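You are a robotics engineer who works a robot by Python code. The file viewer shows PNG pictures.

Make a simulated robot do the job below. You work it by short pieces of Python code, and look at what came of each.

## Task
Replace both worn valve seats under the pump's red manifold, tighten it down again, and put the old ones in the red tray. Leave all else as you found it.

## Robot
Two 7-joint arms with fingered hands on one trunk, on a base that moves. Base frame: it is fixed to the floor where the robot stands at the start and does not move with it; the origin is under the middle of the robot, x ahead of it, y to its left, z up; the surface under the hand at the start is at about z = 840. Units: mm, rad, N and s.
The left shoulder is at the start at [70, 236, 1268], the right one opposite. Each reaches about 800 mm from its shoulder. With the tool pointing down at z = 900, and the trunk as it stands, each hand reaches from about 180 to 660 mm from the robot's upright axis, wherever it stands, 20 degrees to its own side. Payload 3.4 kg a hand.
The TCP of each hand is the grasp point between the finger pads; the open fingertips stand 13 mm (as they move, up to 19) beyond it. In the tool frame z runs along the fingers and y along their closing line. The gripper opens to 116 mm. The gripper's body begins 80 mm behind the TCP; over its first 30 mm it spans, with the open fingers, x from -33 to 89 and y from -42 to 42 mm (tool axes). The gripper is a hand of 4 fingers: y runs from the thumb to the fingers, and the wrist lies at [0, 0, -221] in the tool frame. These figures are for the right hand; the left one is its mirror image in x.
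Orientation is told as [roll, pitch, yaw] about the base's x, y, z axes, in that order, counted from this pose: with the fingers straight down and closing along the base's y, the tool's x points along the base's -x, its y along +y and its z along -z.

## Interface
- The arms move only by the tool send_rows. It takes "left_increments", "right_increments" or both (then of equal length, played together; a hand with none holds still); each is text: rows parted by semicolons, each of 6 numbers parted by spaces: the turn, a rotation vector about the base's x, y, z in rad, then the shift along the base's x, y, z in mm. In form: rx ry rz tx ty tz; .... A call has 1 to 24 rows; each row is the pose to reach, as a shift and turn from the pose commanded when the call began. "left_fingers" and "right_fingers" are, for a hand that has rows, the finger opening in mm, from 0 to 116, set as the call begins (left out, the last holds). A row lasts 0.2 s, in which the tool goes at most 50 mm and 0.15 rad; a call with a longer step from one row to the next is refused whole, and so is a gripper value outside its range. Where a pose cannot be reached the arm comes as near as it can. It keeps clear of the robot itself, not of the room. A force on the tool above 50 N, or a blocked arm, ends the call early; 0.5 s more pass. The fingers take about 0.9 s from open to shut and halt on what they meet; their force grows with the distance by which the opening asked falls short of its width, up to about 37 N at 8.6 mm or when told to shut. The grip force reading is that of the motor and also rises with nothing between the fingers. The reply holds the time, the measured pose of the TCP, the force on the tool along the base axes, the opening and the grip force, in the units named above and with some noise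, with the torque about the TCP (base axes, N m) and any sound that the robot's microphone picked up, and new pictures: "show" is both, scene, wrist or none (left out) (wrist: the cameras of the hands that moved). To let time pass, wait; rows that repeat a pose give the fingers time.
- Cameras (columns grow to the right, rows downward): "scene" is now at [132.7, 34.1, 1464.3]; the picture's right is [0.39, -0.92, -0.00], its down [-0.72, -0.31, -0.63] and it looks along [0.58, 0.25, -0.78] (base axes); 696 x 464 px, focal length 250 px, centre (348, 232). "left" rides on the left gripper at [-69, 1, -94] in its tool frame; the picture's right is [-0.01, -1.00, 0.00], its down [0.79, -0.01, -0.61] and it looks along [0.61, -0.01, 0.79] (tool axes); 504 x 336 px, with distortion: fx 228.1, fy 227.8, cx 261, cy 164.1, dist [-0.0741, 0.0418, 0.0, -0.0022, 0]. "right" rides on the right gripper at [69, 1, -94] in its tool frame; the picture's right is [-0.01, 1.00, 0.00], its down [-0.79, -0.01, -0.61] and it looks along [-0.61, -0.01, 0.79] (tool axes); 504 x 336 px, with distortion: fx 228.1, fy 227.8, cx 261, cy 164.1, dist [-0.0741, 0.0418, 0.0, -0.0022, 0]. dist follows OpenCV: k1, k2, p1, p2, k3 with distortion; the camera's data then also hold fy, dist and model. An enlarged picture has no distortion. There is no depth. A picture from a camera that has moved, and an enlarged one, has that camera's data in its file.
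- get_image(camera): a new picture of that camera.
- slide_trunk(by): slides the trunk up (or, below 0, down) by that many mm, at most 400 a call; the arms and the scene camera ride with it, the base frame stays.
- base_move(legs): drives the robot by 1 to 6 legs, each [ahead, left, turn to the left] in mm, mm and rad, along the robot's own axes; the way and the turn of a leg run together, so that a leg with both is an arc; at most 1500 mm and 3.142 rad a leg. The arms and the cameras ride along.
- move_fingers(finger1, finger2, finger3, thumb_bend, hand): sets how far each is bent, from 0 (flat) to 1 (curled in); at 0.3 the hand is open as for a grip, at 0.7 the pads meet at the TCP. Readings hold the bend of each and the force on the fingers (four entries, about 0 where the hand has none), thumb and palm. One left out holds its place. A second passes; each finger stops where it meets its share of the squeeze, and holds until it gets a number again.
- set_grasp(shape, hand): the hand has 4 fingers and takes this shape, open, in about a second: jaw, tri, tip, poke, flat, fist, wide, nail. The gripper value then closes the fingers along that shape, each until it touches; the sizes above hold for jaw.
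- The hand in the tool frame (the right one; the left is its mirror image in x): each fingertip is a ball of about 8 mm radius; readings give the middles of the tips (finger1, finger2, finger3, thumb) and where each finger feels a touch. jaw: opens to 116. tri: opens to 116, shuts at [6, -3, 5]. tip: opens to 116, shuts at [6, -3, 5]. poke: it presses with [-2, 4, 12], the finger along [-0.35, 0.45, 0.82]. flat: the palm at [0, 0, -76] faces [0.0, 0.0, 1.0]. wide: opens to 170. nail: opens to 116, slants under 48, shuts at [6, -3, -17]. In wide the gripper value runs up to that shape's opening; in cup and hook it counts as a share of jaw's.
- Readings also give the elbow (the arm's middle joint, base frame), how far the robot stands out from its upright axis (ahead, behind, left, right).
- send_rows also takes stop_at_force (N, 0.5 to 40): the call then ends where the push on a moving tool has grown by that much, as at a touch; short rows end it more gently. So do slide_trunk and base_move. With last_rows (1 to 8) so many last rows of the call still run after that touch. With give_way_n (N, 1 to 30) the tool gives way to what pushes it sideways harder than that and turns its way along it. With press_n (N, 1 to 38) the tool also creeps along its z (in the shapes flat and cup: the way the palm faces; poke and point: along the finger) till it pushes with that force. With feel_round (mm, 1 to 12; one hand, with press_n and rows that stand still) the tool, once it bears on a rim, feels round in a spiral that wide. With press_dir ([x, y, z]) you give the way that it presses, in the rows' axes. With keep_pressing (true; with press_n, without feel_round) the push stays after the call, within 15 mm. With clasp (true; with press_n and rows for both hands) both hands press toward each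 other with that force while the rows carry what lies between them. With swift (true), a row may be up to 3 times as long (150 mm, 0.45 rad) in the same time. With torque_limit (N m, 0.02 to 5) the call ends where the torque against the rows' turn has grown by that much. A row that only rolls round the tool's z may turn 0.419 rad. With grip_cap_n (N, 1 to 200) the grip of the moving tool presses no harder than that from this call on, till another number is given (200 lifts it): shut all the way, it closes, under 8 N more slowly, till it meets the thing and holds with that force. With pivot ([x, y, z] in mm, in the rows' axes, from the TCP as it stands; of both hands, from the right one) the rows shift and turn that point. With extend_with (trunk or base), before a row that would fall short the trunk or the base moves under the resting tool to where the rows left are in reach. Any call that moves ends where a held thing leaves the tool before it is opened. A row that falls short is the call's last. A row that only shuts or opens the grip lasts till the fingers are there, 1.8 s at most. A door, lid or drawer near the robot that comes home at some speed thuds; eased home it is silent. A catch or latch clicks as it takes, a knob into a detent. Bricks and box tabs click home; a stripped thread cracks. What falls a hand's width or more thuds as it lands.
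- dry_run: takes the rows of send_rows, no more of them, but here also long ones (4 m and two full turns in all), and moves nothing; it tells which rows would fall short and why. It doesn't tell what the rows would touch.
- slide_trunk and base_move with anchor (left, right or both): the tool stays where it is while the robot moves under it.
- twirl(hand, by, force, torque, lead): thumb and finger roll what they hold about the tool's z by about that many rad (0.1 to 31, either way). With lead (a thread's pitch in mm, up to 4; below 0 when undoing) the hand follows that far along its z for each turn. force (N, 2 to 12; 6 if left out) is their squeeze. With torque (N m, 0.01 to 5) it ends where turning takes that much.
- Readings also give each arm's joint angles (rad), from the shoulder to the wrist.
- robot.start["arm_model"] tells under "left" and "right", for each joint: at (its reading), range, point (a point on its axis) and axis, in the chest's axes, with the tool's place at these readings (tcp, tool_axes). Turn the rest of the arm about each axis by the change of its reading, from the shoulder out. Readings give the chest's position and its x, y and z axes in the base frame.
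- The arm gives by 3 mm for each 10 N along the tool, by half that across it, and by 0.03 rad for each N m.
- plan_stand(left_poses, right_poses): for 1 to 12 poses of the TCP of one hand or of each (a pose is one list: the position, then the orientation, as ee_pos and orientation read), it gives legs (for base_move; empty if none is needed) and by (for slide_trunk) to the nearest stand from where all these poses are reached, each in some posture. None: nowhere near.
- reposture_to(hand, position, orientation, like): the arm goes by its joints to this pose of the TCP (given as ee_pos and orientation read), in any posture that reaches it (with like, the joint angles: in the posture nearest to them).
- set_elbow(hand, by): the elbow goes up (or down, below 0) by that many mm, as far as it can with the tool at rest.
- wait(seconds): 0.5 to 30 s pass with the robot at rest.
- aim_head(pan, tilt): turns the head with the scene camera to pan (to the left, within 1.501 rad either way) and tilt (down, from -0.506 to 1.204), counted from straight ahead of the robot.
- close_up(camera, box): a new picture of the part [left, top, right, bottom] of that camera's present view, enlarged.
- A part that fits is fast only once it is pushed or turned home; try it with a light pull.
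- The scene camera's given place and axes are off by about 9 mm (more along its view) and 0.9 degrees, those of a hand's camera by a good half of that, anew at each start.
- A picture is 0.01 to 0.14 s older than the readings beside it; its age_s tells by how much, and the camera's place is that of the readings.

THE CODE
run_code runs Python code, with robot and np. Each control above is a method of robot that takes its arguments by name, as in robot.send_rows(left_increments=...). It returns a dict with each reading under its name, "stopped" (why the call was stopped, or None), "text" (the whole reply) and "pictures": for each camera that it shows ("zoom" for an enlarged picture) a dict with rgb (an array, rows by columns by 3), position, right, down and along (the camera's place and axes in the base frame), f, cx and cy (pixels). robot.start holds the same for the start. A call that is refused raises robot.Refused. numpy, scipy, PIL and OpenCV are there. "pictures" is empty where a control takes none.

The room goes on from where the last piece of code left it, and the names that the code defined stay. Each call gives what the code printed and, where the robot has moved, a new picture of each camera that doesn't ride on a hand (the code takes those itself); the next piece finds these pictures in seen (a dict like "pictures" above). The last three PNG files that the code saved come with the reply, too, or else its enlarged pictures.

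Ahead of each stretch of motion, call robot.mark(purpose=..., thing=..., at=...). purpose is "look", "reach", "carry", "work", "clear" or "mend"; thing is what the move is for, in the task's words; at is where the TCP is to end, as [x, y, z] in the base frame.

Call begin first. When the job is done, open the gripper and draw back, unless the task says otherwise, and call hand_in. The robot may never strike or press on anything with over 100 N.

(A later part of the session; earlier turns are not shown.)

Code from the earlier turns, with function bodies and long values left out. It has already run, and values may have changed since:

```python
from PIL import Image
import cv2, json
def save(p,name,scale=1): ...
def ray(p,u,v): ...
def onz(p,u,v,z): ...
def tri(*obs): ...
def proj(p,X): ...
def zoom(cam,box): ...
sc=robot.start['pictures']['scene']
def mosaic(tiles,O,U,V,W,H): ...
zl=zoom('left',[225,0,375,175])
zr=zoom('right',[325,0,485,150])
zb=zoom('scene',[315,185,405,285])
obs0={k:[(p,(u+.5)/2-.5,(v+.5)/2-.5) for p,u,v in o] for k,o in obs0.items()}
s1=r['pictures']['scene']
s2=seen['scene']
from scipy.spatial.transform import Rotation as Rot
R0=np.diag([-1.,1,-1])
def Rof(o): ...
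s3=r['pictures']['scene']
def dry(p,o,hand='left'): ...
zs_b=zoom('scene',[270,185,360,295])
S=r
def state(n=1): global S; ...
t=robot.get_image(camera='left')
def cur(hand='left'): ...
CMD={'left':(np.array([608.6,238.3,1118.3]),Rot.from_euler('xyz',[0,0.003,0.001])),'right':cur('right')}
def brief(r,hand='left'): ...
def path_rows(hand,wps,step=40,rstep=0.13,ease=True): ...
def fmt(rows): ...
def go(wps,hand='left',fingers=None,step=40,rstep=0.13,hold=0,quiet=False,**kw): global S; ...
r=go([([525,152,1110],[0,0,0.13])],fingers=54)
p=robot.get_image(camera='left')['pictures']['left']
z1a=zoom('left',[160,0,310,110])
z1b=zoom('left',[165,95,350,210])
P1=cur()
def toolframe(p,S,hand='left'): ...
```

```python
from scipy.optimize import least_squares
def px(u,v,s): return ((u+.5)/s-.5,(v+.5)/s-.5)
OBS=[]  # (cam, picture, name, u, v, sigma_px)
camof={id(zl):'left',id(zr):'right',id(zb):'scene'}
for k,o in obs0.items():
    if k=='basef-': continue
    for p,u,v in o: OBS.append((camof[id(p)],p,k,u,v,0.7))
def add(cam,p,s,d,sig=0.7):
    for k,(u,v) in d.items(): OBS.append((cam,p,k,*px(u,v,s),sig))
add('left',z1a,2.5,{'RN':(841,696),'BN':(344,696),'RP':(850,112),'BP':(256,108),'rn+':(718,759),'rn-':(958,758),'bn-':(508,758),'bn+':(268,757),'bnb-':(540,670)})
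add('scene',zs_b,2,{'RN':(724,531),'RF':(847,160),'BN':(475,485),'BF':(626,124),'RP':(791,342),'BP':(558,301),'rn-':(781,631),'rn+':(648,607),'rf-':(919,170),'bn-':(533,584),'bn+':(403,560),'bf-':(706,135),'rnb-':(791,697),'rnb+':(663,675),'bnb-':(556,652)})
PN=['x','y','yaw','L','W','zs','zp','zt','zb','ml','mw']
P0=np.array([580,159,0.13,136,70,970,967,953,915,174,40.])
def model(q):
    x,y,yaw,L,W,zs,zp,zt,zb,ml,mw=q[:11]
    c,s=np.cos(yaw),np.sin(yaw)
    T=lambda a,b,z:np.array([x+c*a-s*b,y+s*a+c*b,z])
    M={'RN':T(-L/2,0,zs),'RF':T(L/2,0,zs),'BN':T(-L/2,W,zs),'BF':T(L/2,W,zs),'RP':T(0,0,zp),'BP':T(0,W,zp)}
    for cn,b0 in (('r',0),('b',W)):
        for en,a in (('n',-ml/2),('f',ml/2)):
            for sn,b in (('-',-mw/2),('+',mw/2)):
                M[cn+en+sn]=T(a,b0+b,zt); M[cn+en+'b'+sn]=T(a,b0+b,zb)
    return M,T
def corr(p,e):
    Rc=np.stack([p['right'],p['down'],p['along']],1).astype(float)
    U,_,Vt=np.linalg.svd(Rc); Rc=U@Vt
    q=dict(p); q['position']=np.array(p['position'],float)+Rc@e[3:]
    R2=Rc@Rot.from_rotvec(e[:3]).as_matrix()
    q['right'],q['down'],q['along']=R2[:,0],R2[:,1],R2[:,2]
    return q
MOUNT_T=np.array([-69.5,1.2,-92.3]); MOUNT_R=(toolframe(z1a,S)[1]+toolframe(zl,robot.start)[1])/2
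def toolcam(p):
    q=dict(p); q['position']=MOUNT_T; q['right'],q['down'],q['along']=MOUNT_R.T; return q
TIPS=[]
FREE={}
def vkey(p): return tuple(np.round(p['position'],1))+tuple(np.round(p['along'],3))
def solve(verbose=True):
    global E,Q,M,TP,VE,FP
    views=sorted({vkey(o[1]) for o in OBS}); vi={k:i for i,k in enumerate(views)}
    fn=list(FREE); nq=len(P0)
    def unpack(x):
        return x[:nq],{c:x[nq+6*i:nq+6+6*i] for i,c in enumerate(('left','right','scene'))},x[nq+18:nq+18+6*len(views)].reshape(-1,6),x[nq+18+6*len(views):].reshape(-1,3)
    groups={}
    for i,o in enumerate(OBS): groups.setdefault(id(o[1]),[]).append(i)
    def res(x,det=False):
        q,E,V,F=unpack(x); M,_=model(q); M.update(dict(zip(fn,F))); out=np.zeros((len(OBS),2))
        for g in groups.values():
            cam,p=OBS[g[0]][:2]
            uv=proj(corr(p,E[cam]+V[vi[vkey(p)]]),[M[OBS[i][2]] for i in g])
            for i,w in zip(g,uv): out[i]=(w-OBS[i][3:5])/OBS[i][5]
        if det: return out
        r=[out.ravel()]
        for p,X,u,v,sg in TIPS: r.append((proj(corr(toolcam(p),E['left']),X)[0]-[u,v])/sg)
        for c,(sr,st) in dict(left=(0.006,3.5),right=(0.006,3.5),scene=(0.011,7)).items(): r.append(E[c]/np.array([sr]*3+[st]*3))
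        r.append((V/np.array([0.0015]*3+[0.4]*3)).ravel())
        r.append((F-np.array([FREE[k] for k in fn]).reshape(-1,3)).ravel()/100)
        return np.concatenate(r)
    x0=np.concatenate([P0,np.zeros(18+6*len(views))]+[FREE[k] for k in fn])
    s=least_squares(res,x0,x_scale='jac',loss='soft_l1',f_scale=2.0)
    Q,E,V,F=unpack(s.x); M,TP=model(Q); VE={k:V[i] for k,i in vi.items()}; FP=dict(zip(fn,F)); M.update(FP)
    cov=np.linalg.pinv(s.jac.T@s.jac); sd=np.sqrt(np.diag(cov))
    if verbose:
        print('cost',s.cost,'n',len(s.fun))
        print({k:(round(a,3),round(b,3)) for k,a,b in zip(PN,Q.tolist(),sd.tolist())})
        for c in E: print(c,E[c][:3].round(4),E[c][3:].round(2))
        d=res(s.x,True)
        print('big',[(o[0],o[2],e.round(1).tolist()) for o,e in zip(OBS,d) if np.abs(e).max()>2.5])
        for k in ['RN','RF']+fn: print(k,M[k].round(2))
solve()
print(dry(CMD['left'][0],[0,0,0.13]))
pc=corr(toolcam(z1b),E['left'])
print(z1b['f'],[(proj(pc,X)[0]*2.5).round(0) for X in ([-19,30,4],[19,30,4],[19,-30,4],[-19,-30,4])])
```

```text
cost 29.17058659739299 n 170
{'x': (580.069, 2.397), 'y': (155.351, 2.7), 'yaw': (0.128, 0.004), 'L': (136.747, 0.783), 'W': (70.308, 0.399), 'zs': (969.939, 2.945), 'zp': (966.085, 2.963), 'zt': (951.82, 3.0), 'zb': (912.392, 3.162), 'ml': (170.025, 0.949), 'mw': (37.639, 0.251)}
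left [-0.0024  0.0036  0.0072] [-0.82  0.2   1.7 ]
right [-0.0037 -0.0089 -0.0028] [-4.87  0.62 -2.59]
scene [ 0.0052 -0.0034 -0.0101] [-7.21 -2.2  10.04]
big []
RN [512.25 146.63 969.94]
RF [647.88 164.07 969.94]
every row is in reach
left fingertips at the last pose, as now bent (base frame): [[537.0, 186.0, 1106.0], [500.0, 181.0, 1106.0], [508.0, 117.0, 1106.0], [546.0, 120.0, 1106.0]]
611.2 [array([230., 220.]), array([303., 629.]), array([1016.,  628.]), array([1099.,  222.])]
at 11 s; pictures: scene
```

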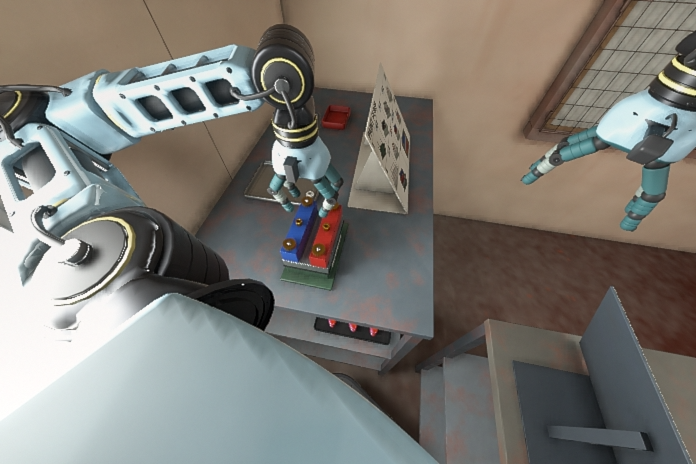

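```python
zt=[zoom('left',b) for b in ([170,98,220,148],[290,98,340,148],[178,158,228,208],[278,158,328,208])]
im=np.vstack([np.hstack([z['rgb'][:,86:418] for z in zt[:2]]),np.hstack([z['rgb'][:,86:418] for z in zt[2:]])])
im=(255*(im/255.)**0.6).astype(np.uint8)
Image.fromarray(im).resize((1328,1328),Image.LANCZOS).save('a.png')
print([(z['f'],z['cx'],z['cy']) for z in zt])
for i in range(3): print(robot.dry_run(left_increments='0 0 0 0 0 0')['text'])
```

```text
[(1485.5, 685.9, 437.0), (1483.0, -103.8, 436.8), (1498.2, 635.3, 40.3), (1498.2, -26.4, 40.3)]
every row is in reach
left fingertips at the last pose, as now bent (base frame): [[538.0, 186.0, 1106.0], [501.0, 181.0, 1106.0], [509.0, 117.0, 1106.0], [547.0, 119.0, 1106.0]]
every row is in reach
left fingertips at the last pose, as now bent (base frame): [[538.0, 186.0, 1106.0], [501.0, 181.0, 1106.0], [509.0, 117.0, 1106.0], [547.0, 119.0, 1106.0]]
every row is in reach
left fingertips at the last pose, as now bent (base frame): [[538.0, 186.0, 1106.0], [501.0, 181.0, 1106.0], [509.0, 117.0, 1106.0], [547.0, 119.0, 1106.0]]
at 11 s; pictures: scene, a.png
```

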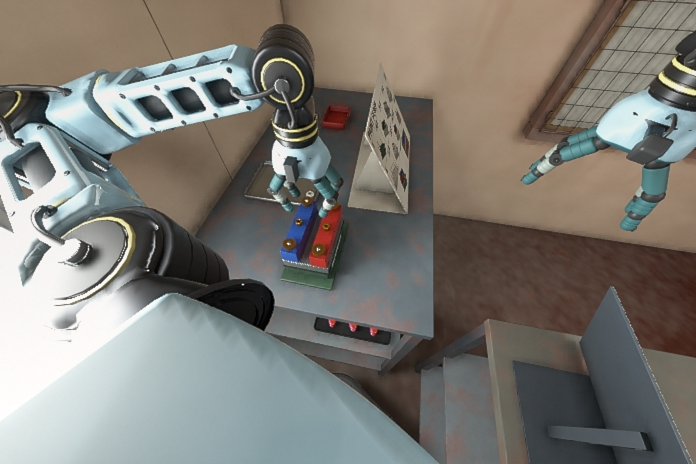

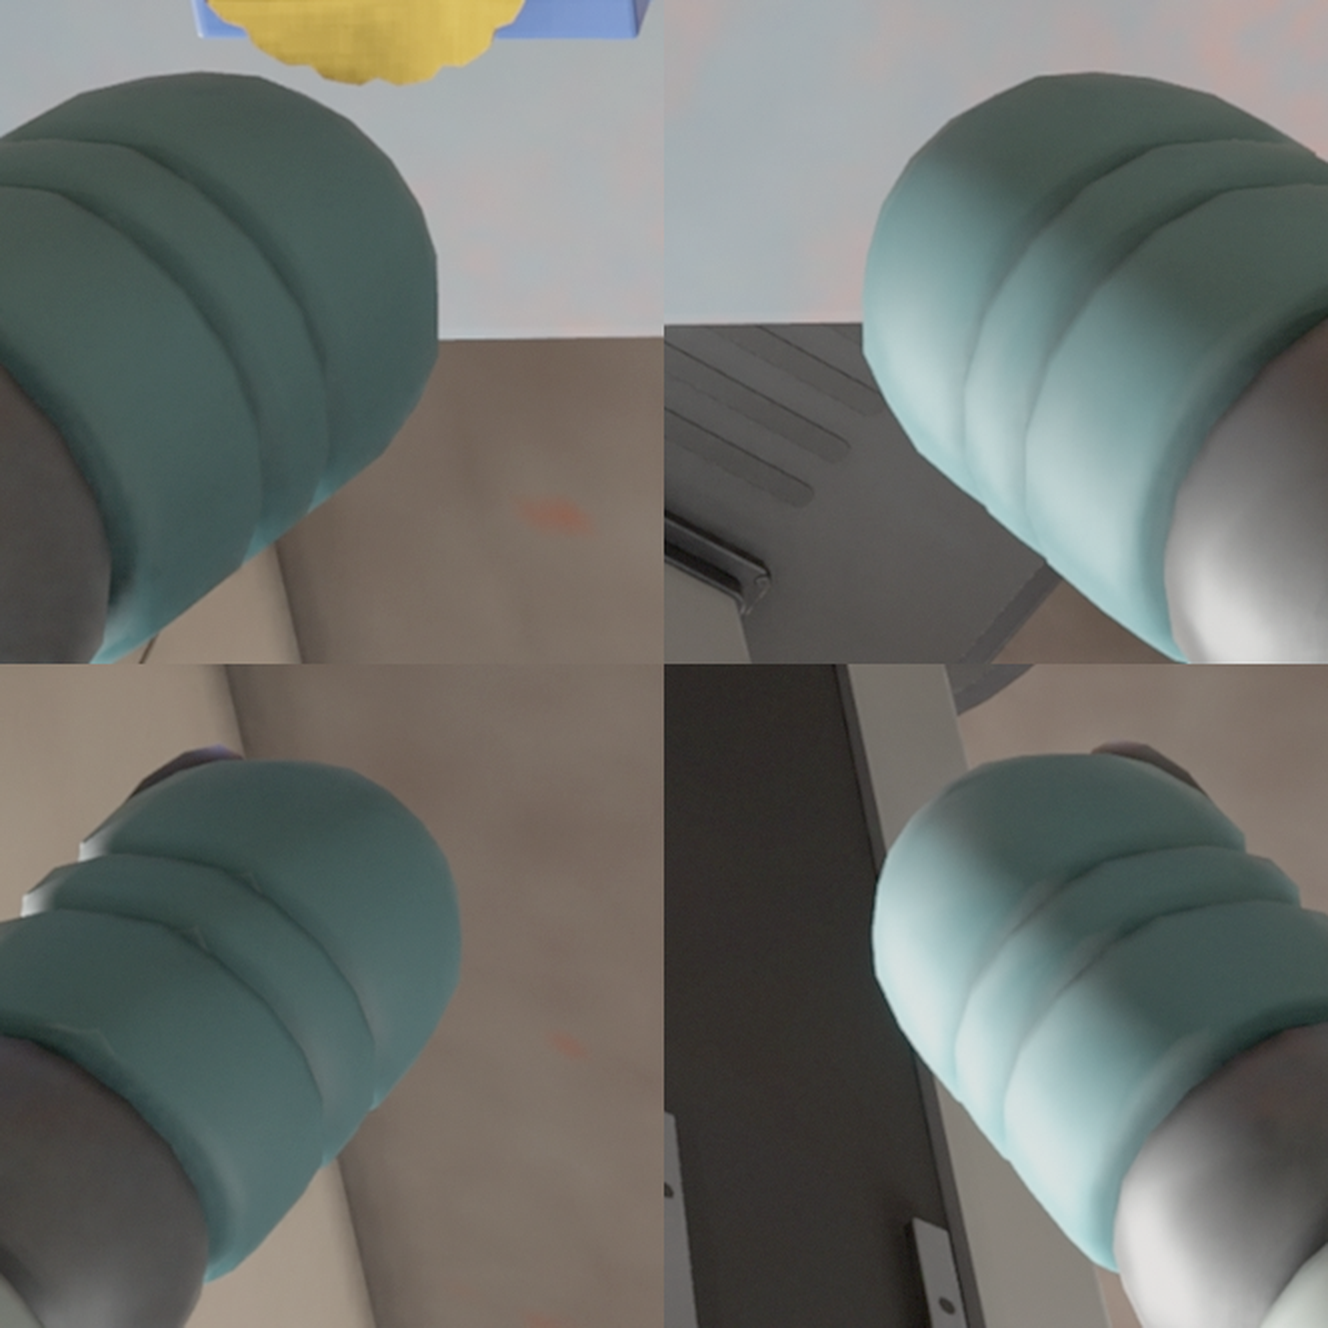

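```python
outl=[[(200,72),(260,78),(330,108),(390,160),(422,210),(438,270),(438,345),(420,400),(385,452)],
[(1095,72),(1040,76),(965,110),(912,160),(880,215),(863,290),(864,345),(885,400),(917,450)],
[(260,761),(340,768),(400,800),(440,850),(460,920),(455,985),(430,1035)],
[(1070,754),(1000,760),(935,797),(895,845),(873,920),(880,980),(903,1030)]]
# finger y from the dry run
tp=np.array([[538.0, 186.0, 1106.0], [501.0, 181.0, 1106.0], [509.0, 117.0, 1106.0], [547.0, 119.0, 1106.0]])
tt=(tp-tp.mean(0))@Rof([0,0,0.13]); print(tt.round(1))
Xs=[[-19,32.8,4],[-19,-33.3,4],[19,32.5,4],[19,-32.6,4]]
TIPS.clear()
for i,(z,o,X) in enumerate(zip(zt,outl,Xs)):
    D=np.array([ray(toolcam(z),(u-664*(i%2)+.5)/2-.5+86,(v-664*(i//2)+.5)/2-.5)[1] for u,v in o])
    dist=np.linalg.norm(np.array(X)-MOUNT_T)
    n=np.linalg.lstsq(D,np.ones(len(D)),rcond=None)[0]; ang=np.arccos(1/np.linalg.norm(n)); n/=np.linalg.norm(n)
    f=lambda x:np.arccos(D@(np.array([x[0],x[1],1])/np.linalg.norm([x[0],x[1],1])))*dist-8.0
    s=least_squares(f,n[:2]/n[2]); n2=np.array([*s.x,1]); n2/=np.linalg.norm(n2)
    print('r',np.sin(ang)*dist,(MOUNT_T+n*dist).round(2),(MOUNT_T+n2*dist).round(2),s.fun.round(2))
    u,v=proj(toolcam(z),MOUNT_T+n2*dist)[0]
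    TIPS.append((z,X,u,v,5.0))
solve()
for p,X,u,v,sg in TIPS: print((proj(corr(toolcam(p),E['left']),X)[0]-[u,v]).round(1))
```

```text
[[-18.7  33.1   0. ]
 [ 18.6  32.9   0. ]
 [ 19.  -31.6   0. ]
 [-18.9 -34.5   0. ]]
r 7.731675463118636 [-21.27  35.59   4.21] [-21.2   35.87   4.07] [-0.18 -0.05  0.03  0.09  0.11 -0.01 -0.04 -0.07 -0.08]
r 7.965744573432624 [-20.79 -28.5    6.49] [-20.78 -28.53   6.48] [-0.08  0.04  0.05  0.02 -0.01 -0.05  0.03 -0.05  0.04]
r 7.637685399419945 [16.07 35.61  5.57] [16.18 35.98  5.35] [-0.2  -0.    0.12  0.08 -0.02 -0.02 -0.14]
r 7.899717044089806 [ 17.02 -26.81   7.59] [ 17.05 -26.91   7.54] [-0.06  0.03 -0.01  0.02  0.02 -0.02 -0.04]
cost 35.4661370059236 n 178
{'x': (581.247, 0.774), 'y': (150.765, 0.644), 'yaw': (0.128, 0.003), 'L': (136.229, 0.723), 'W': (70.01, 0.366), 'zs': (976.103, 1.424), 'zp': (972.269, 1.45), 'zt': (958.079, 1.494), 'zb': (918.865, 1.713), 'ml': (169.369, 0.873), 'mw': (37.482, 0.236)}
left [-0.0033  0.0048  0.0072] [ 3.81  2.71 -2.91]
right [-0.0051 -0.0082 -0.0022] [-8.94  4.18 -5.37]
scene [ 0.0056 -0.0034 -0.0107] [-2.52 -5.33  7.48]
big []
RN [513.69 142.04 976.1 ]
RF [648.8  159.49 976.1 ]
[-1.5 -3.1]
[-4.1  1.1]
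[ 0.2 -0.3]
[11.   3.4]
at 11 s; pictures: none, as the robot has not moved
```

```python
YAW=0.128
print(dry([513.7,142,998],[0,0,YAW]))
robot.mark(purpose='reach',thing='near thumb nut of the red manifold',at=[513.7,142,971])
r=go([([522,144,1050],[0,0,YAW]),([513.7,142,998],)])
print(r['left_joint angles'],r['left_elbow'],r['chest position'],r['left_fingertips'])
z2a=zoom('left',[110,20,350,180]); save(z2a,'a.png',2.5)
def overlay(p,cam,pts,name,s=2.5):
    pc=corr(p,E[cam]); im=np.array(Image.fromarray(p['rgb']).resize((int(p['rgb'].shape[1]*s),int(p['rgb'].shape[0]*s)),Image.LANCZOS))
    for k,X in pts.items():
        X=np.atleast_2d(X); uv=(proj(pc,X)+.5)*s-.5
        if len(X)==1:
            u,v=uv[0]
            if -50<u<3000 and -50<v<3000:
                cv2.drawMarker(im,(int(round(u)),int(round(v))),(0,255,0),cv2.MARKER_CROSS,10,1); cv2.putText(im,k,(int(u)+5,int(v)-5),0,0.45,(0,255,0),1)
        else: cv2.polylines(im,[np.round(uv*16).astype(np.int32)],True,(0,255,0),1,cv2.LINE_AA,4)
    Image.fromarray(im).save(name)
overlay(z2a,'left',M,'a.png')
```

```text
every row is in reach
left fingertips at the last pose, as now bent (base frame): [[526.0, 176.0, 994.0], [489.0, 171.0, 994.0], [497.0, 107.0, 994.0], [535.0, 110.0, 994.0]]
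t 12.8 stopped: None | ee_pos=[512.9, 141.9, 999.7] orientation=[-0.003, -0.001, 0.129] contact_force=[0.1, 0.5, 0.2] wrist_torque=[-0.02, 0.01, -0.01] grip_width=54.1 gripper_force=0.1 finger forces=[0.1, 0.0, 0.0, 0.1, 0.1, 0.1]
    ["left joints allow a turn about the tool's z of: [2.618, -3.142]"]
[1.457, 1.682, -1.66, 2.489, -1.726, 1.436, -0.229] [378.9, 415.1, 1265.5] [122.7, -32.1, 1268.1] [[-18.3, 35.2, 3.7], [18.5, 35.1, 4.1], [19.3, -34.3, 4.2], [-19.2, -35.3, 3.6]]
at 13 s; pictures: scene, a.png
```

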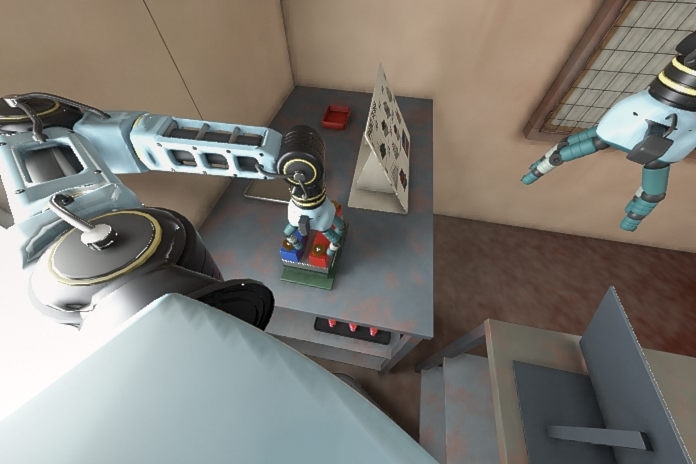

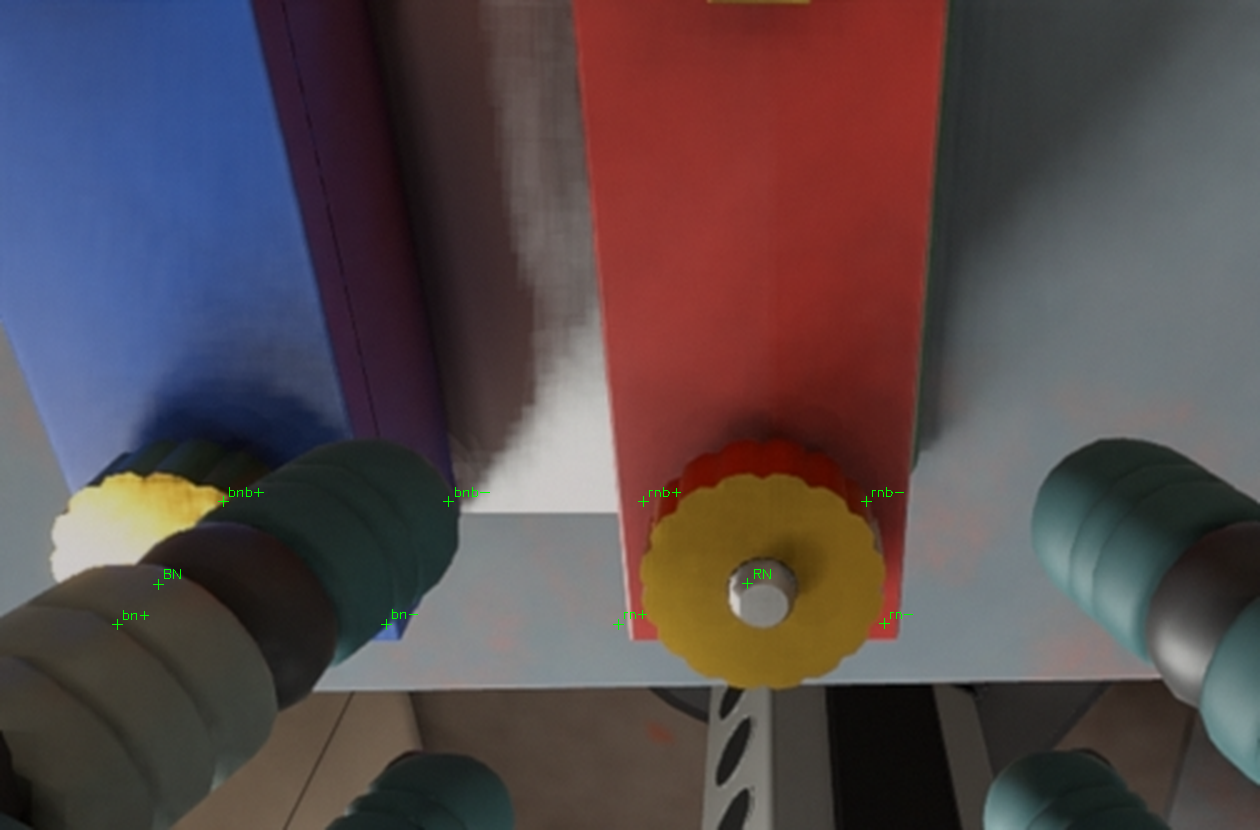

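```python
add('left',z2a,2.5,{'RN':(763,602),'rn+':(633,639),'rn-':(897,638),'bn-':(401,638)},0.6)
def tcp_from(p):
    Rc=np.stack([p['right'],p['down'],p['along']],1); R=Rc@MOUNT_R.T
    return np.array(p['position'])-R@MOUNT_T, Rot.from_matrix(R@R0.T).as_euler('xyz')
print(tcp_from(z2a))
solve()
def circ(c,r,n=60):
    t=np.linspace(0,2*np.pi,n,endpoint=False); return np.array(c)+np.stack([r*np.cos(t),r*np.sin(t),0*t],1)
z2b=zoom('left',[215,95,315,160]); z2c=zoom('left',[160,95,360,215])
pts={'RN':M['RN'],'top':circ([*M['RN'][:2],Q[7]+12],16),'bot':circ([*M['RN'][:2],Q[7]],16),'st':circ(M['RN'],4),'rn+':M['rn+'],'rn-':M['rn-']}
overlay(z2b,'left',pts,'a.png')
def ball(p,X,r,n=40):
    d=np.array(X)-p['position']; D=np.linalg.norm(d); d/=D; a=np.cross(d,[0,1,0.3]); a/=np.linalg.norm(a); b=np.cross(d,a)
    t=np.linspace(0,2*np.pi,n,endpoint=False)[:,None]; return np.array(X)+r/np.sqrt(1-(r/D)**2)*(np.cos(t)*a+np.sin(t)*b)
tc=toolcam(z2c)
overlay(tc,'left',{str(i):ball(corr(tc,E['left']),X,8) for i,X in enumerate([[-19,35,4],[19,35,4],[19,-35,4],[-19,-35,4]])},'b.png')
```

```text
(array([ 512.69971688,  141.16018197, 1000.56694332]), array([-0.003609  , -0.00050003,  0.12724608]))
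cost 43.55775299509738 n 192
{'x': (580.185, 0.658), 'y': (149.655, 0.53), 'yaw': (0.13, 0.003), 'L': (136.748, 0.587), 'W': (70.137, 0.316), 'zs': (976.041, 1.148), 'zp': (972.132, 1.179), 'zt': (958.009, 1.196), 'zb': (918.83, 1.41), 'ml': (169.955, 0.698), 'mw': (37.556, 0.2)}
left [-0.008   0.0081  0.008 ] [ 3.39  2.13 -3.  ]
right [-0.0055 -0.0079 -0.0033] [-10.55   3.64  -6.88]
scene [ 0.0072 -0.0035 -0.0119] [-1.72 -3.09  5.36]
big []
RN [512.39 140.79 976.04]
RF [647.98 158.52 976.04]
at 13 s; pictures: a.png, b.png
```

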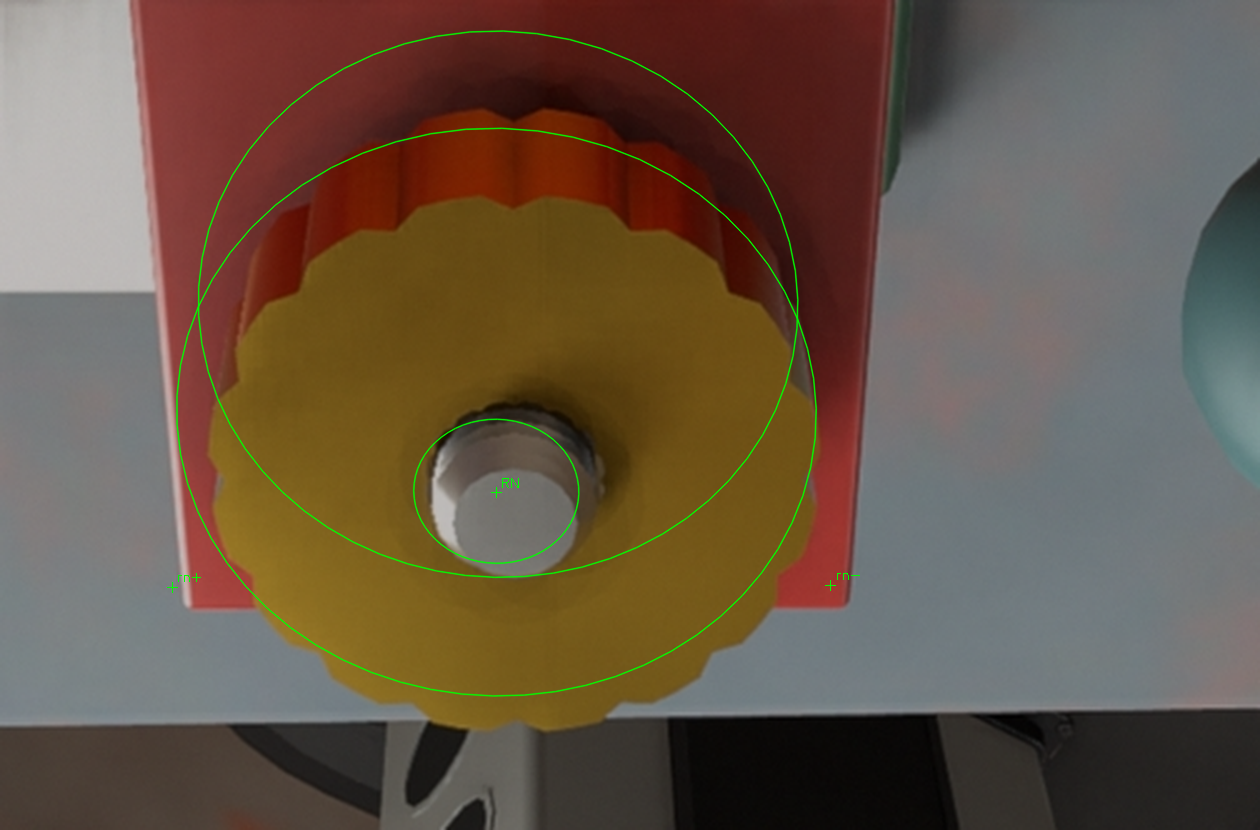

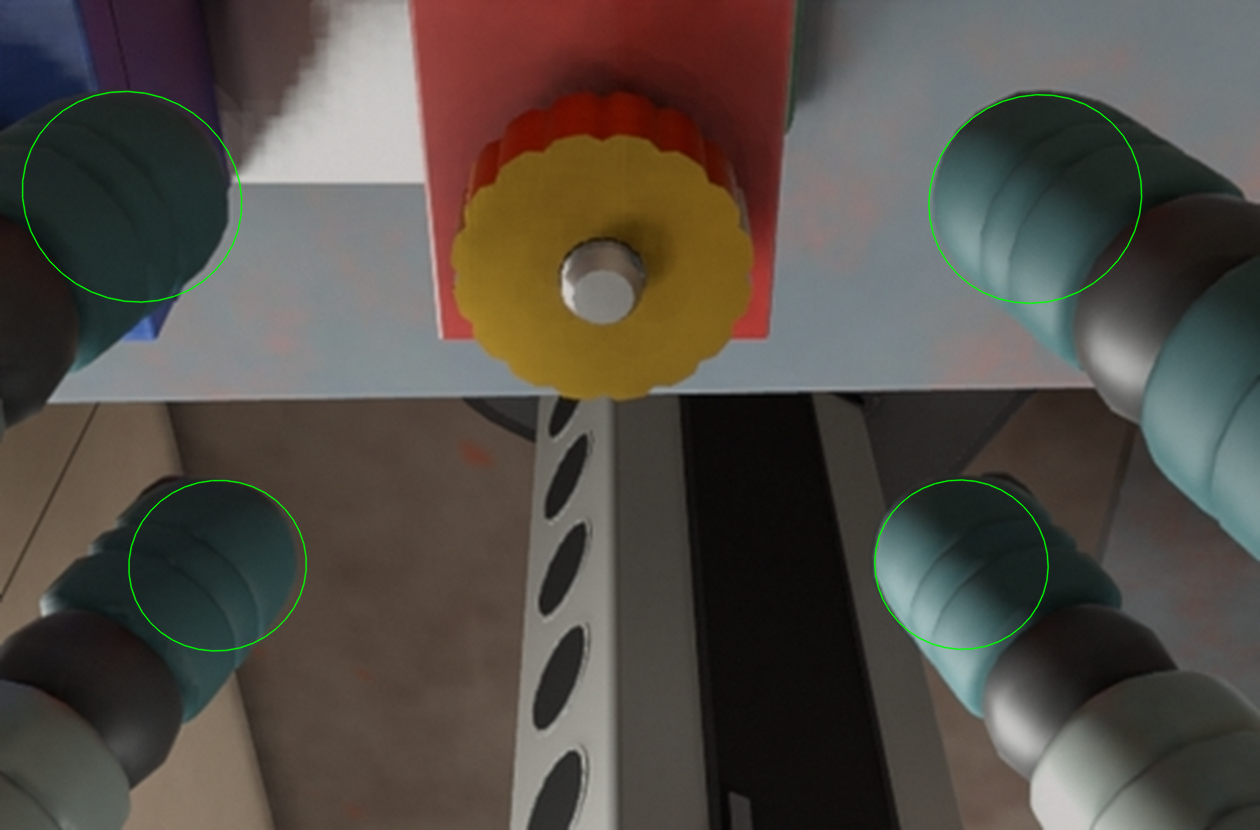

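```python
for z in (z2a,z2b,z2c,zoom('left',[215,95,315,160])): print(tcp_from(z),z['age_s'])
print(VE)
print(robot.dry_run(left_increments='0 0 0 0 0 0')['text'])
print(robot.get_image(camera='left')['text'])
```

```text
(array([ 512.69971688,  141.16018197, 1000.56694332]), array([-0.003609  , -0.00050003,  0.12724608])) 0.048
(array([ 512.69971688,  141.16018197, 1000.56694332]), array([-0.003609  , -0.00050003,  0.12724608])) 0.048
(array([ 512.69971688,  141.16018197, 1000.56694332]), array([-0.003609  , -0.00050003,  0.12724608])) 0.048
(array([ 512.69971688,  141.16018197, 1000.56694332]), array([-0.003609  , -0.00050003,  0.12724608])) 0.048
{(np.float64(132.7), np.float64(34.1), np.float64(1464.3), np.float64(0.577), np.float64(0.246), np.float64(-0.779)): array([ 6.58611314e-06, -2.12559733e-04, -5.88907533e-04,  1.65956597e-02,
        1.19929537e-02,  7.26157373e-02]), (np.float64(244.7), np.float64(-24.3), np.float64(1459.3), np.float64(0.548), np.float64(0.186), np.float64(-0.816)): array([ 0.00012064,  0.00014706,  0.00038625, -0.02217888, -0.0218705 ,
       -0.05610869]), (np.float64(470.5), np.float64(-15.4), np.float64(1287.3), np.float64(0.605), np.float64(-0.007), np.float64(-0.796)): array([-0.00031246, -0.0004175 , -0.00019727, -0.07653035,  0.04219863,
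       -0.06428326]), (np.float64(581.4), np.float64(151.5), np.float64(1092.9), np.float64(-0.601), np.float64(-0.086), np.float64(-0.795)): array([ 1.26215358e-03, -1.34872902e-03, -4.07799777e-04, -6.96143445e-01,
       -8.03556332e-01, -1.02922826e-01]), (np.float64(594.3), np.float64(162.6), np.float64(1202.4), np.float64(-0.599), np.float64(-0.086), np.float64(-0.796)): array([-1.13857965e-03,  1.16515283e-03,  1.24875701e-04,  4.19180534e-01,
        2.71789483e-01,  1.68475104e-01]), (np.float64(678.2), np.float64(238.9), np.float64(1210.5), np.float64(-0.609), np.float64(-0.007), np.float64(-0.793)): array([-0.00033431,  0.00030843,  0.00065782,  0.11797568,  0.27593264,
       -0.01213153])}
every row is in reach
left fingertips at the last pose, as now bent (base frame): [[527.0, 178.0, 994.0], [489.0, 173.0, 994.0], [498.0, 104.0, 994.0], [536.0, 108.0, 994.0]]
taken
at 13 s; pictures: scene, 081_zoom.png
```

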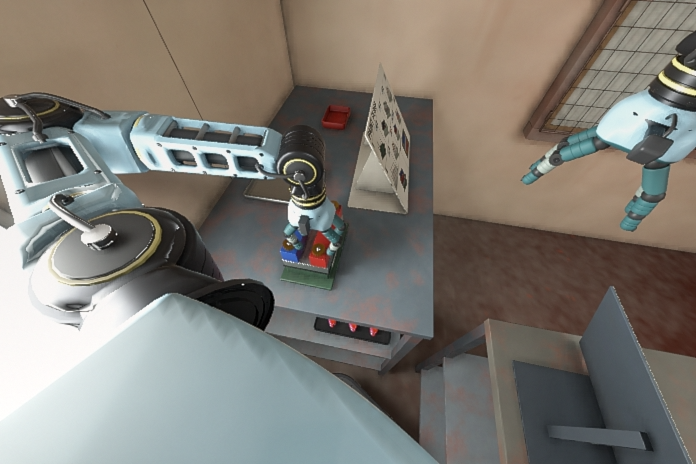

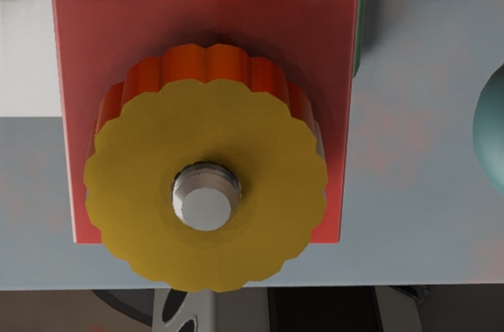

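```python
def loc(p,u,v,z,s=1,cam='left'): return onz(corr(p,E[cam]),*px(u,v,s),z)
st=loc(z2b,516,522,976,2.5); print(st, [loc(z2b,u,v,969.5,2.5).round(1) for u,v in [(210,440),(820,440),(485,196),(490,730)]])
robot.mark(purpose='reach',thing='near thumb nut of the red manifold',at=[512,140,971])
off=CMD['left'][0]-tcp_from(z2b)[0]; print(off)
tx,ty=st[0]+0.7,st[1]+0.4
r=go([([tx,ty,990],None,4),([tx,ty,978],None,6)],fingers=21)
r=go([([tx,ty,966],None,2)],stop_at_force=2.5)
print(r['left_fingertips'])
z3=zoom('left',[190,105,330,205]); overlay(z3,'left',{'RN':st},'a.png'); print(tcp_from(z3))
```

```text
[510.82314906 139.61275336 976.        ] [array([509.8, 155. , 969.5]), array([513.7, 124.5, 969.5]), array([524.6, 142.8, 969.5]), array([493.9, 139. , 969.5])]
[ 1.00028312  0.83981803 -2.56694332]
t 14.4 stopped: None | ee_pos=[510.1, 136.6, 979.6] orientation=[-0.003, -0.003, 0.125] contact_force=[-0.4, -2.8, 6.8] wrist_torque=[0.06, -0.13, -0.03] grip_width=19.6 gripper_force=0.0 finger forces=[6.8, 0.0, 0.0, 0.0, 0.0, 0.0]
    ["left joints allow a turn about the tool's z of: [2.793, -3.142]"]
t 15.2 stopped: stopped in row 2 (left hand): the force on the tool changed by as much as was asked; the commanded pose now lies on the row's line, as far along as the tool got | ee_pos=[511.8, 139.1, 979.9] orientation=[-0.004, 0.0, 0.129] contact_force=[0.7, 0.3, 0.2] wrist_torque=[-0.02, 0.03, 0.03] grip_width=22.3 gripper_force=0.0 finger forces=[0.0, 0.0, 0.1, 0.0, 0.0, 0.1]
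    ["left joints allow a turn about the tool's z of: [2.793, -3.142]", "stopped in row 2 (left hand): the force on the tool changed by as much as was asked; the commanded pose now lies on the row's line, as far along as the tool got"]
[[-19.7, 31.8, 6.9], [19.6, 18.2, 4.8], [18.5, -18.4, 5.2], [-19.3, -19.7, 5.0]]
(array([511.18317016, 139.19371948, 981.85860341]), array([-0.00398598,  0.00078109,  0.1261135 ]))
at 15 s; pictures: scene, a.png
```

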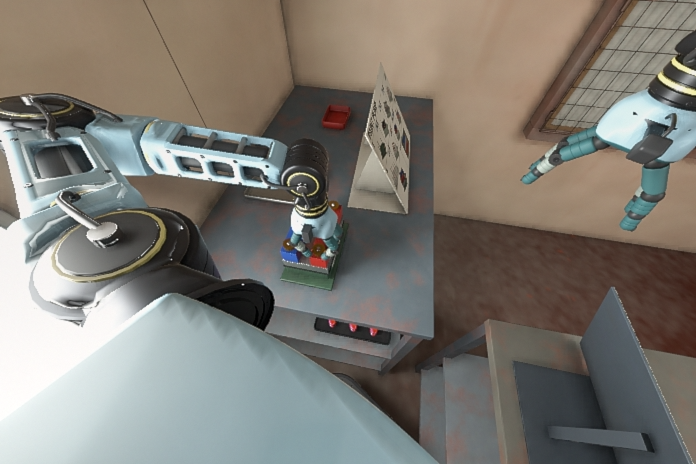

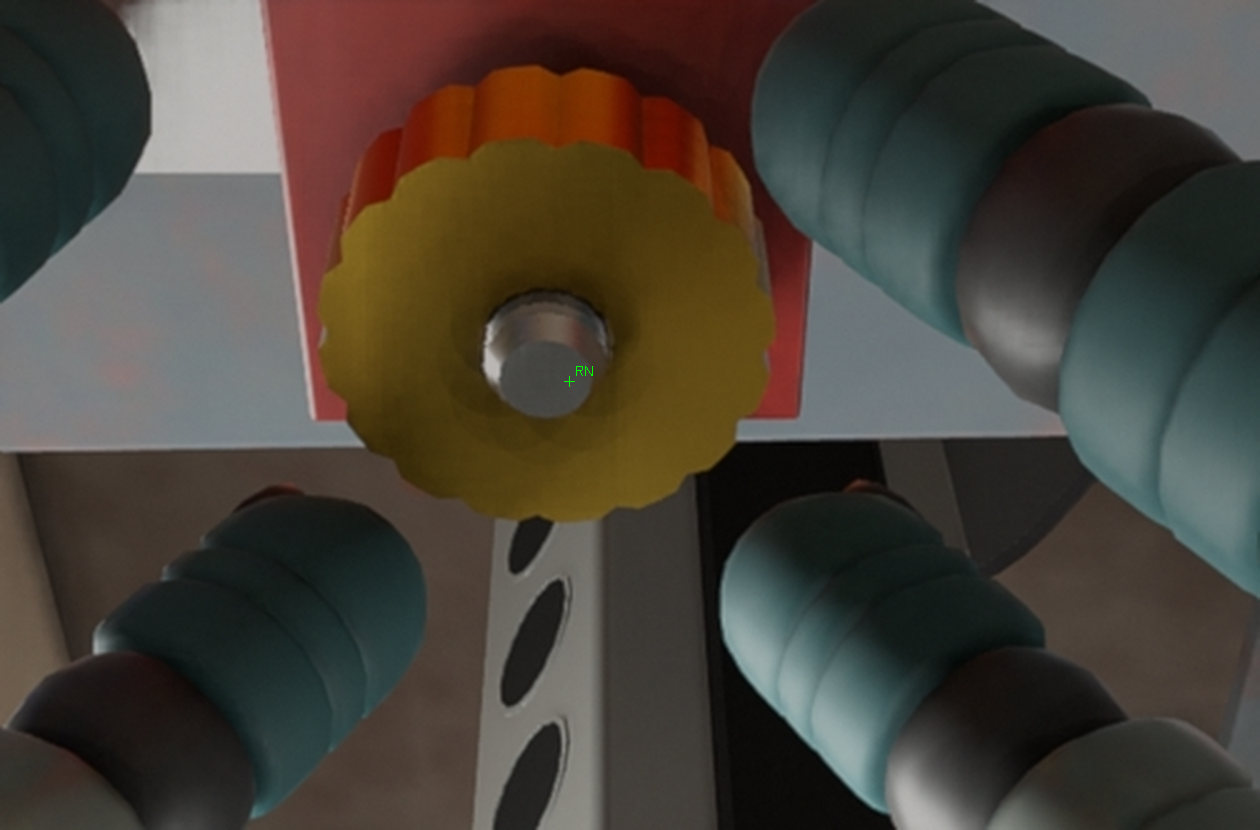

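```python
zs3=zoom('scene',[280,215,350,275]); save(zs3,'a.png',2)
p=robot.get_image(camera='left')['pictures']['left']; save(p,'b.png',2.5)
print(S['text'])
for z in (960,965,970,975,980,985):
    print(z,np.linalg.norm(loc(z2b,210,440,z,2.5)-loc(z2b,820,440,z,2.5)),np.linalg.norm(loc(z3,321,335,z,2.5)-loc(z3,775,335,z,2.5)),np.linalg.norm(loc(z1a,737,682,z,2.5)-loc(z1a,946,682,z,2.5)))
```

```text
clock: 15.2
left_ee_pos: [511.8, 139.1, 979.9]
left_orientation: [-0.004, 0.0, 0.129]
left_contact_force: [0.7, 0.3, 0.2]
left_wrist_torque: [-0.02, 0.03, 0.03]
left_grip_width: 22.3
left_gripper_force: 0.0
left_shape: tip
left_bend: [0.53, 0.63, 0.63, 0.63]
left_finger forces: [0.0, 0.0, 0.1, 0.0, 0.0, 0.1]
left_fingertips: [[-19.7, 31.8, 6.9], [19.6, 18.2, 4.8], [18.5, -18.4, 5.2], [-19.3, -19.7, 5.0]]
left_joint angles: [1.408, 1.653, -1.691, 2.482, -1.791, 1.386, -0.197]
left_elbow: [387.3, 411.8, 1261.7]
right_ee_pos: [608.9, -252.5, 1193.2]
right_orientation: [-0.006, 0.004, -0.396]
right_contact_force: [0.2, 0.7, 0.3]
right_wrist_torque: [-0.06, -0.01, -0.03]
right_grip_width: 115.8
right_gripper_force: 0.1
right_shape: jaw
right_bend: [0.3, 0.3, 0.3, 0.3]
right_finger forces: [0.0, 0.0, 0.1, 0.0, 0.1, 0.0]
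right_fingertips: [[18.5, 65.6, 5.2], [-19.0, 65.8, 4.9], [-19.5, -65.6, 5.5], [18.1, -65.9, 5.1]]
right_joint angles: [2.066, 0.066, -1.92, 0.986, -0.995, 1.607, 2.412]
right_elbow: [324.6, -362.9, 1387.8]
left joints allow a turn about the tool's z of: [2.793, -3.142]
trunk travel left (down, up): [-775.0, 165.0]
robot x, y, heading: [118.1, -29.8, -0.401]
stands out: [590.0, 263.0, 579.0, 299.0]
chest position: [123.3, -31.0, 1266.9]
chest axes: [[0.9227, -0.3856, -0.0028], [0.3856, 0.9227, -0.0024], [0.0035, 0.0012, 1.0]]
head pan, tilt: [0.723, 0.951]
stopped in row 2 (left hand): the force on the tool changed by as much as was asked; the commanded pose now lies on the row's line, as far along as the tool got
960 33.08763310486428 34.01763414402745 31.54601191810823
965 31.876432181279423 32.57365445973051 30.90505784507243
970 30.665231257694543 31.129674775433614 30.264103772036616
975 29.45403033410968 29.685695091136694 29.62314969900078
980 28.242829410524823 28.24171540683977 28.98219562596499
985 27.03162848693998 26.797735722542846 28.341241552929187
at 15 s; pictures: a.png, b.png
```

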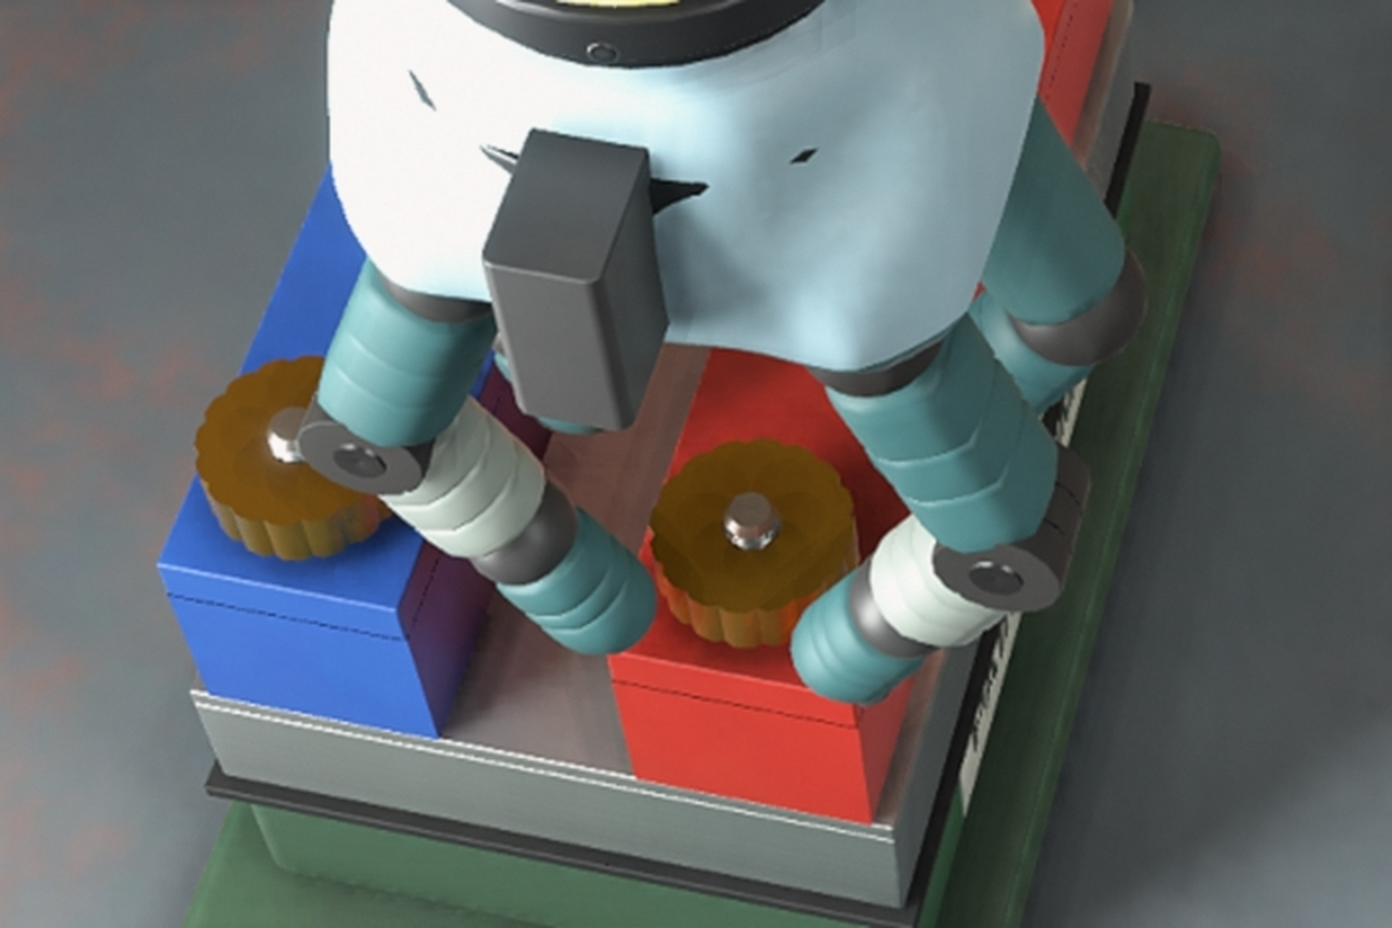

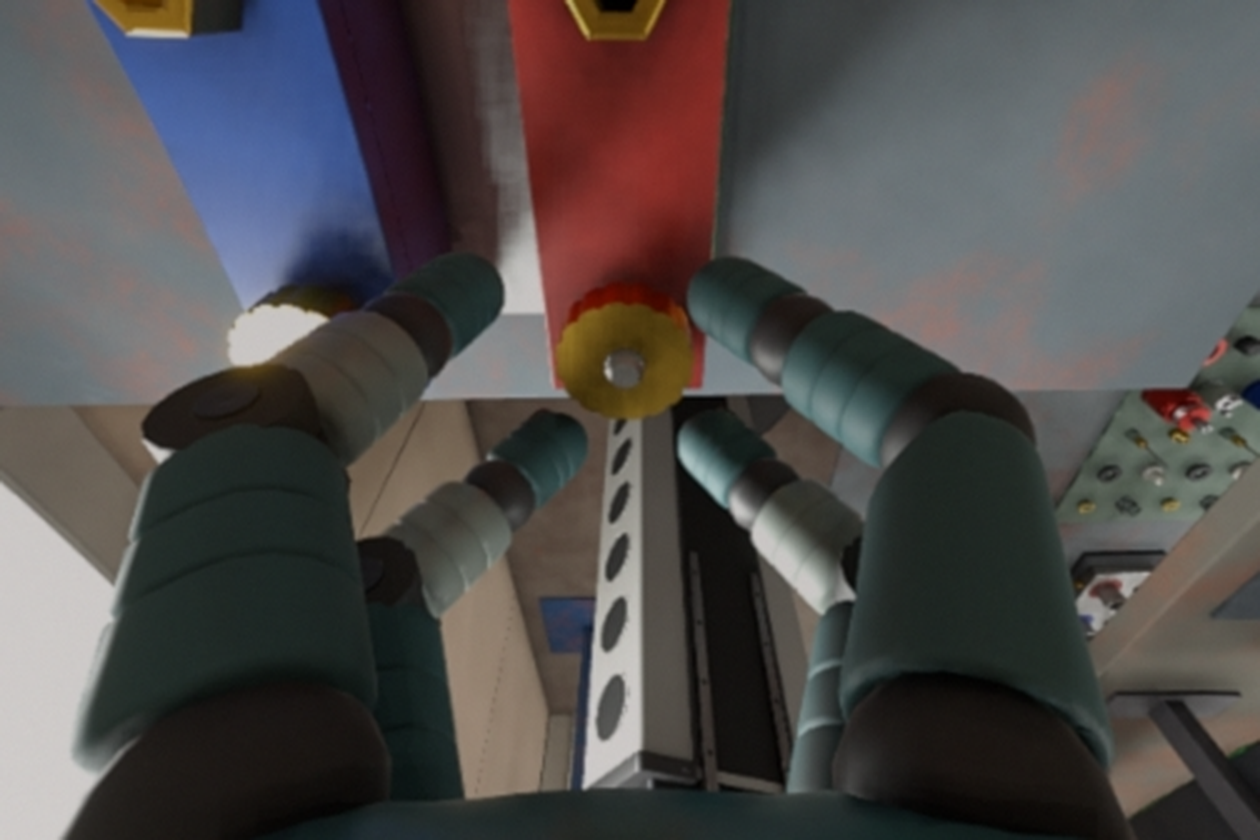

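```python
add('left',z3,2.5,{'RN':(546,380),'rn+':(314,418),'rn-':(799,416)},0.6)
add('scene',zs3,2,{'RN':(752,510),'rn+':(611,657),'bn-':(397,609),'bn+':(160,565),'rnb-':(872,822),'rnb+':(637,778),'bnb-':(440,737)},1.0)
import inspect
solve()
for k,v in VE.items(): print(np.array(k)[:3],v[:3].round(4),v[3:].round(2))
t3,o3=tcp_from(z3)
pts=dict(M); pc=corr(zs3,E['scene']+VE[vkey(zs3)])
for i,X in enumerate(S['left_fingertips']): pts[f'f{i}']=ball(pc,t3+Rof(o3)@np.array(X),8)
overlay(zs3,'scene',pts,'a.png',2)
```

```text
cost 59.06853084985734 n 224
{'x': (580.056, 0.576), 'y': (149.93, 0.423), 'yaw': (0.13, 0.003), 'L': (136.18, 0.521), 'W': (69.802, 0.278), 'zs': (977.646, 0.993), 'zp': (973.495, 1.031), 'zt': (959.346, 1.028), 'zb': (920.478, 1.2), 'ml': (169.202, 0.61), 'mw': (37.441, 0.187)}
left [-0.0107  0.0076  0.0081] [ 3.45  1.8  -2.99]
right [-0.0057 -0.0085 -0.0035] [-9.31  3.89 -6.82]
scene [ 0.0079 -0.0025 -0.0124] [-2.82 -3.77  7.24]
big [('scene', 'rn+', [-1.2, -3.3])]
RN [512.54 141.11 977.65]
RF [647.57 158.75 977.65]
[ 132.7   34.1 1464.3] [-0.0002  0.0003 -0.0006] [ 0.1  -0.    0.09]
[ 244.7  -24.3 1459.3] [-0.0002 -0.0001  0.0006] [-0.04  0.02 -0.13]
[ 245.6  -23.4 1459. ] [ 0.0005 -0.0003 -0.0002] [-0.07 -0.03  0.06]
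[ 470.5  -15.4 1287.3] [-0.0003 -0.0004 -0.0002] [-0.07  0.04 -0.06]
[ 580.   149.5 1074.1] [-0.0001  0.0002 -0.0001] [ 0.13 -0.38  0.25]
[ 581.4  151.5 1092.9] [ 0.001  -0.0017 -0.0003] [-0.96 -0.4  -0.2 ]
[ 594.3  162.6 1202.4] [-0.0007  0.0009 -0.0001] [0.27 0.3  0.03]
[ 678.2  238.9 1210.5] [-0.0005  0.0006  0.0009] [ 0.21  0.42 -0.02]
at 15 s; pictures: a.png
```

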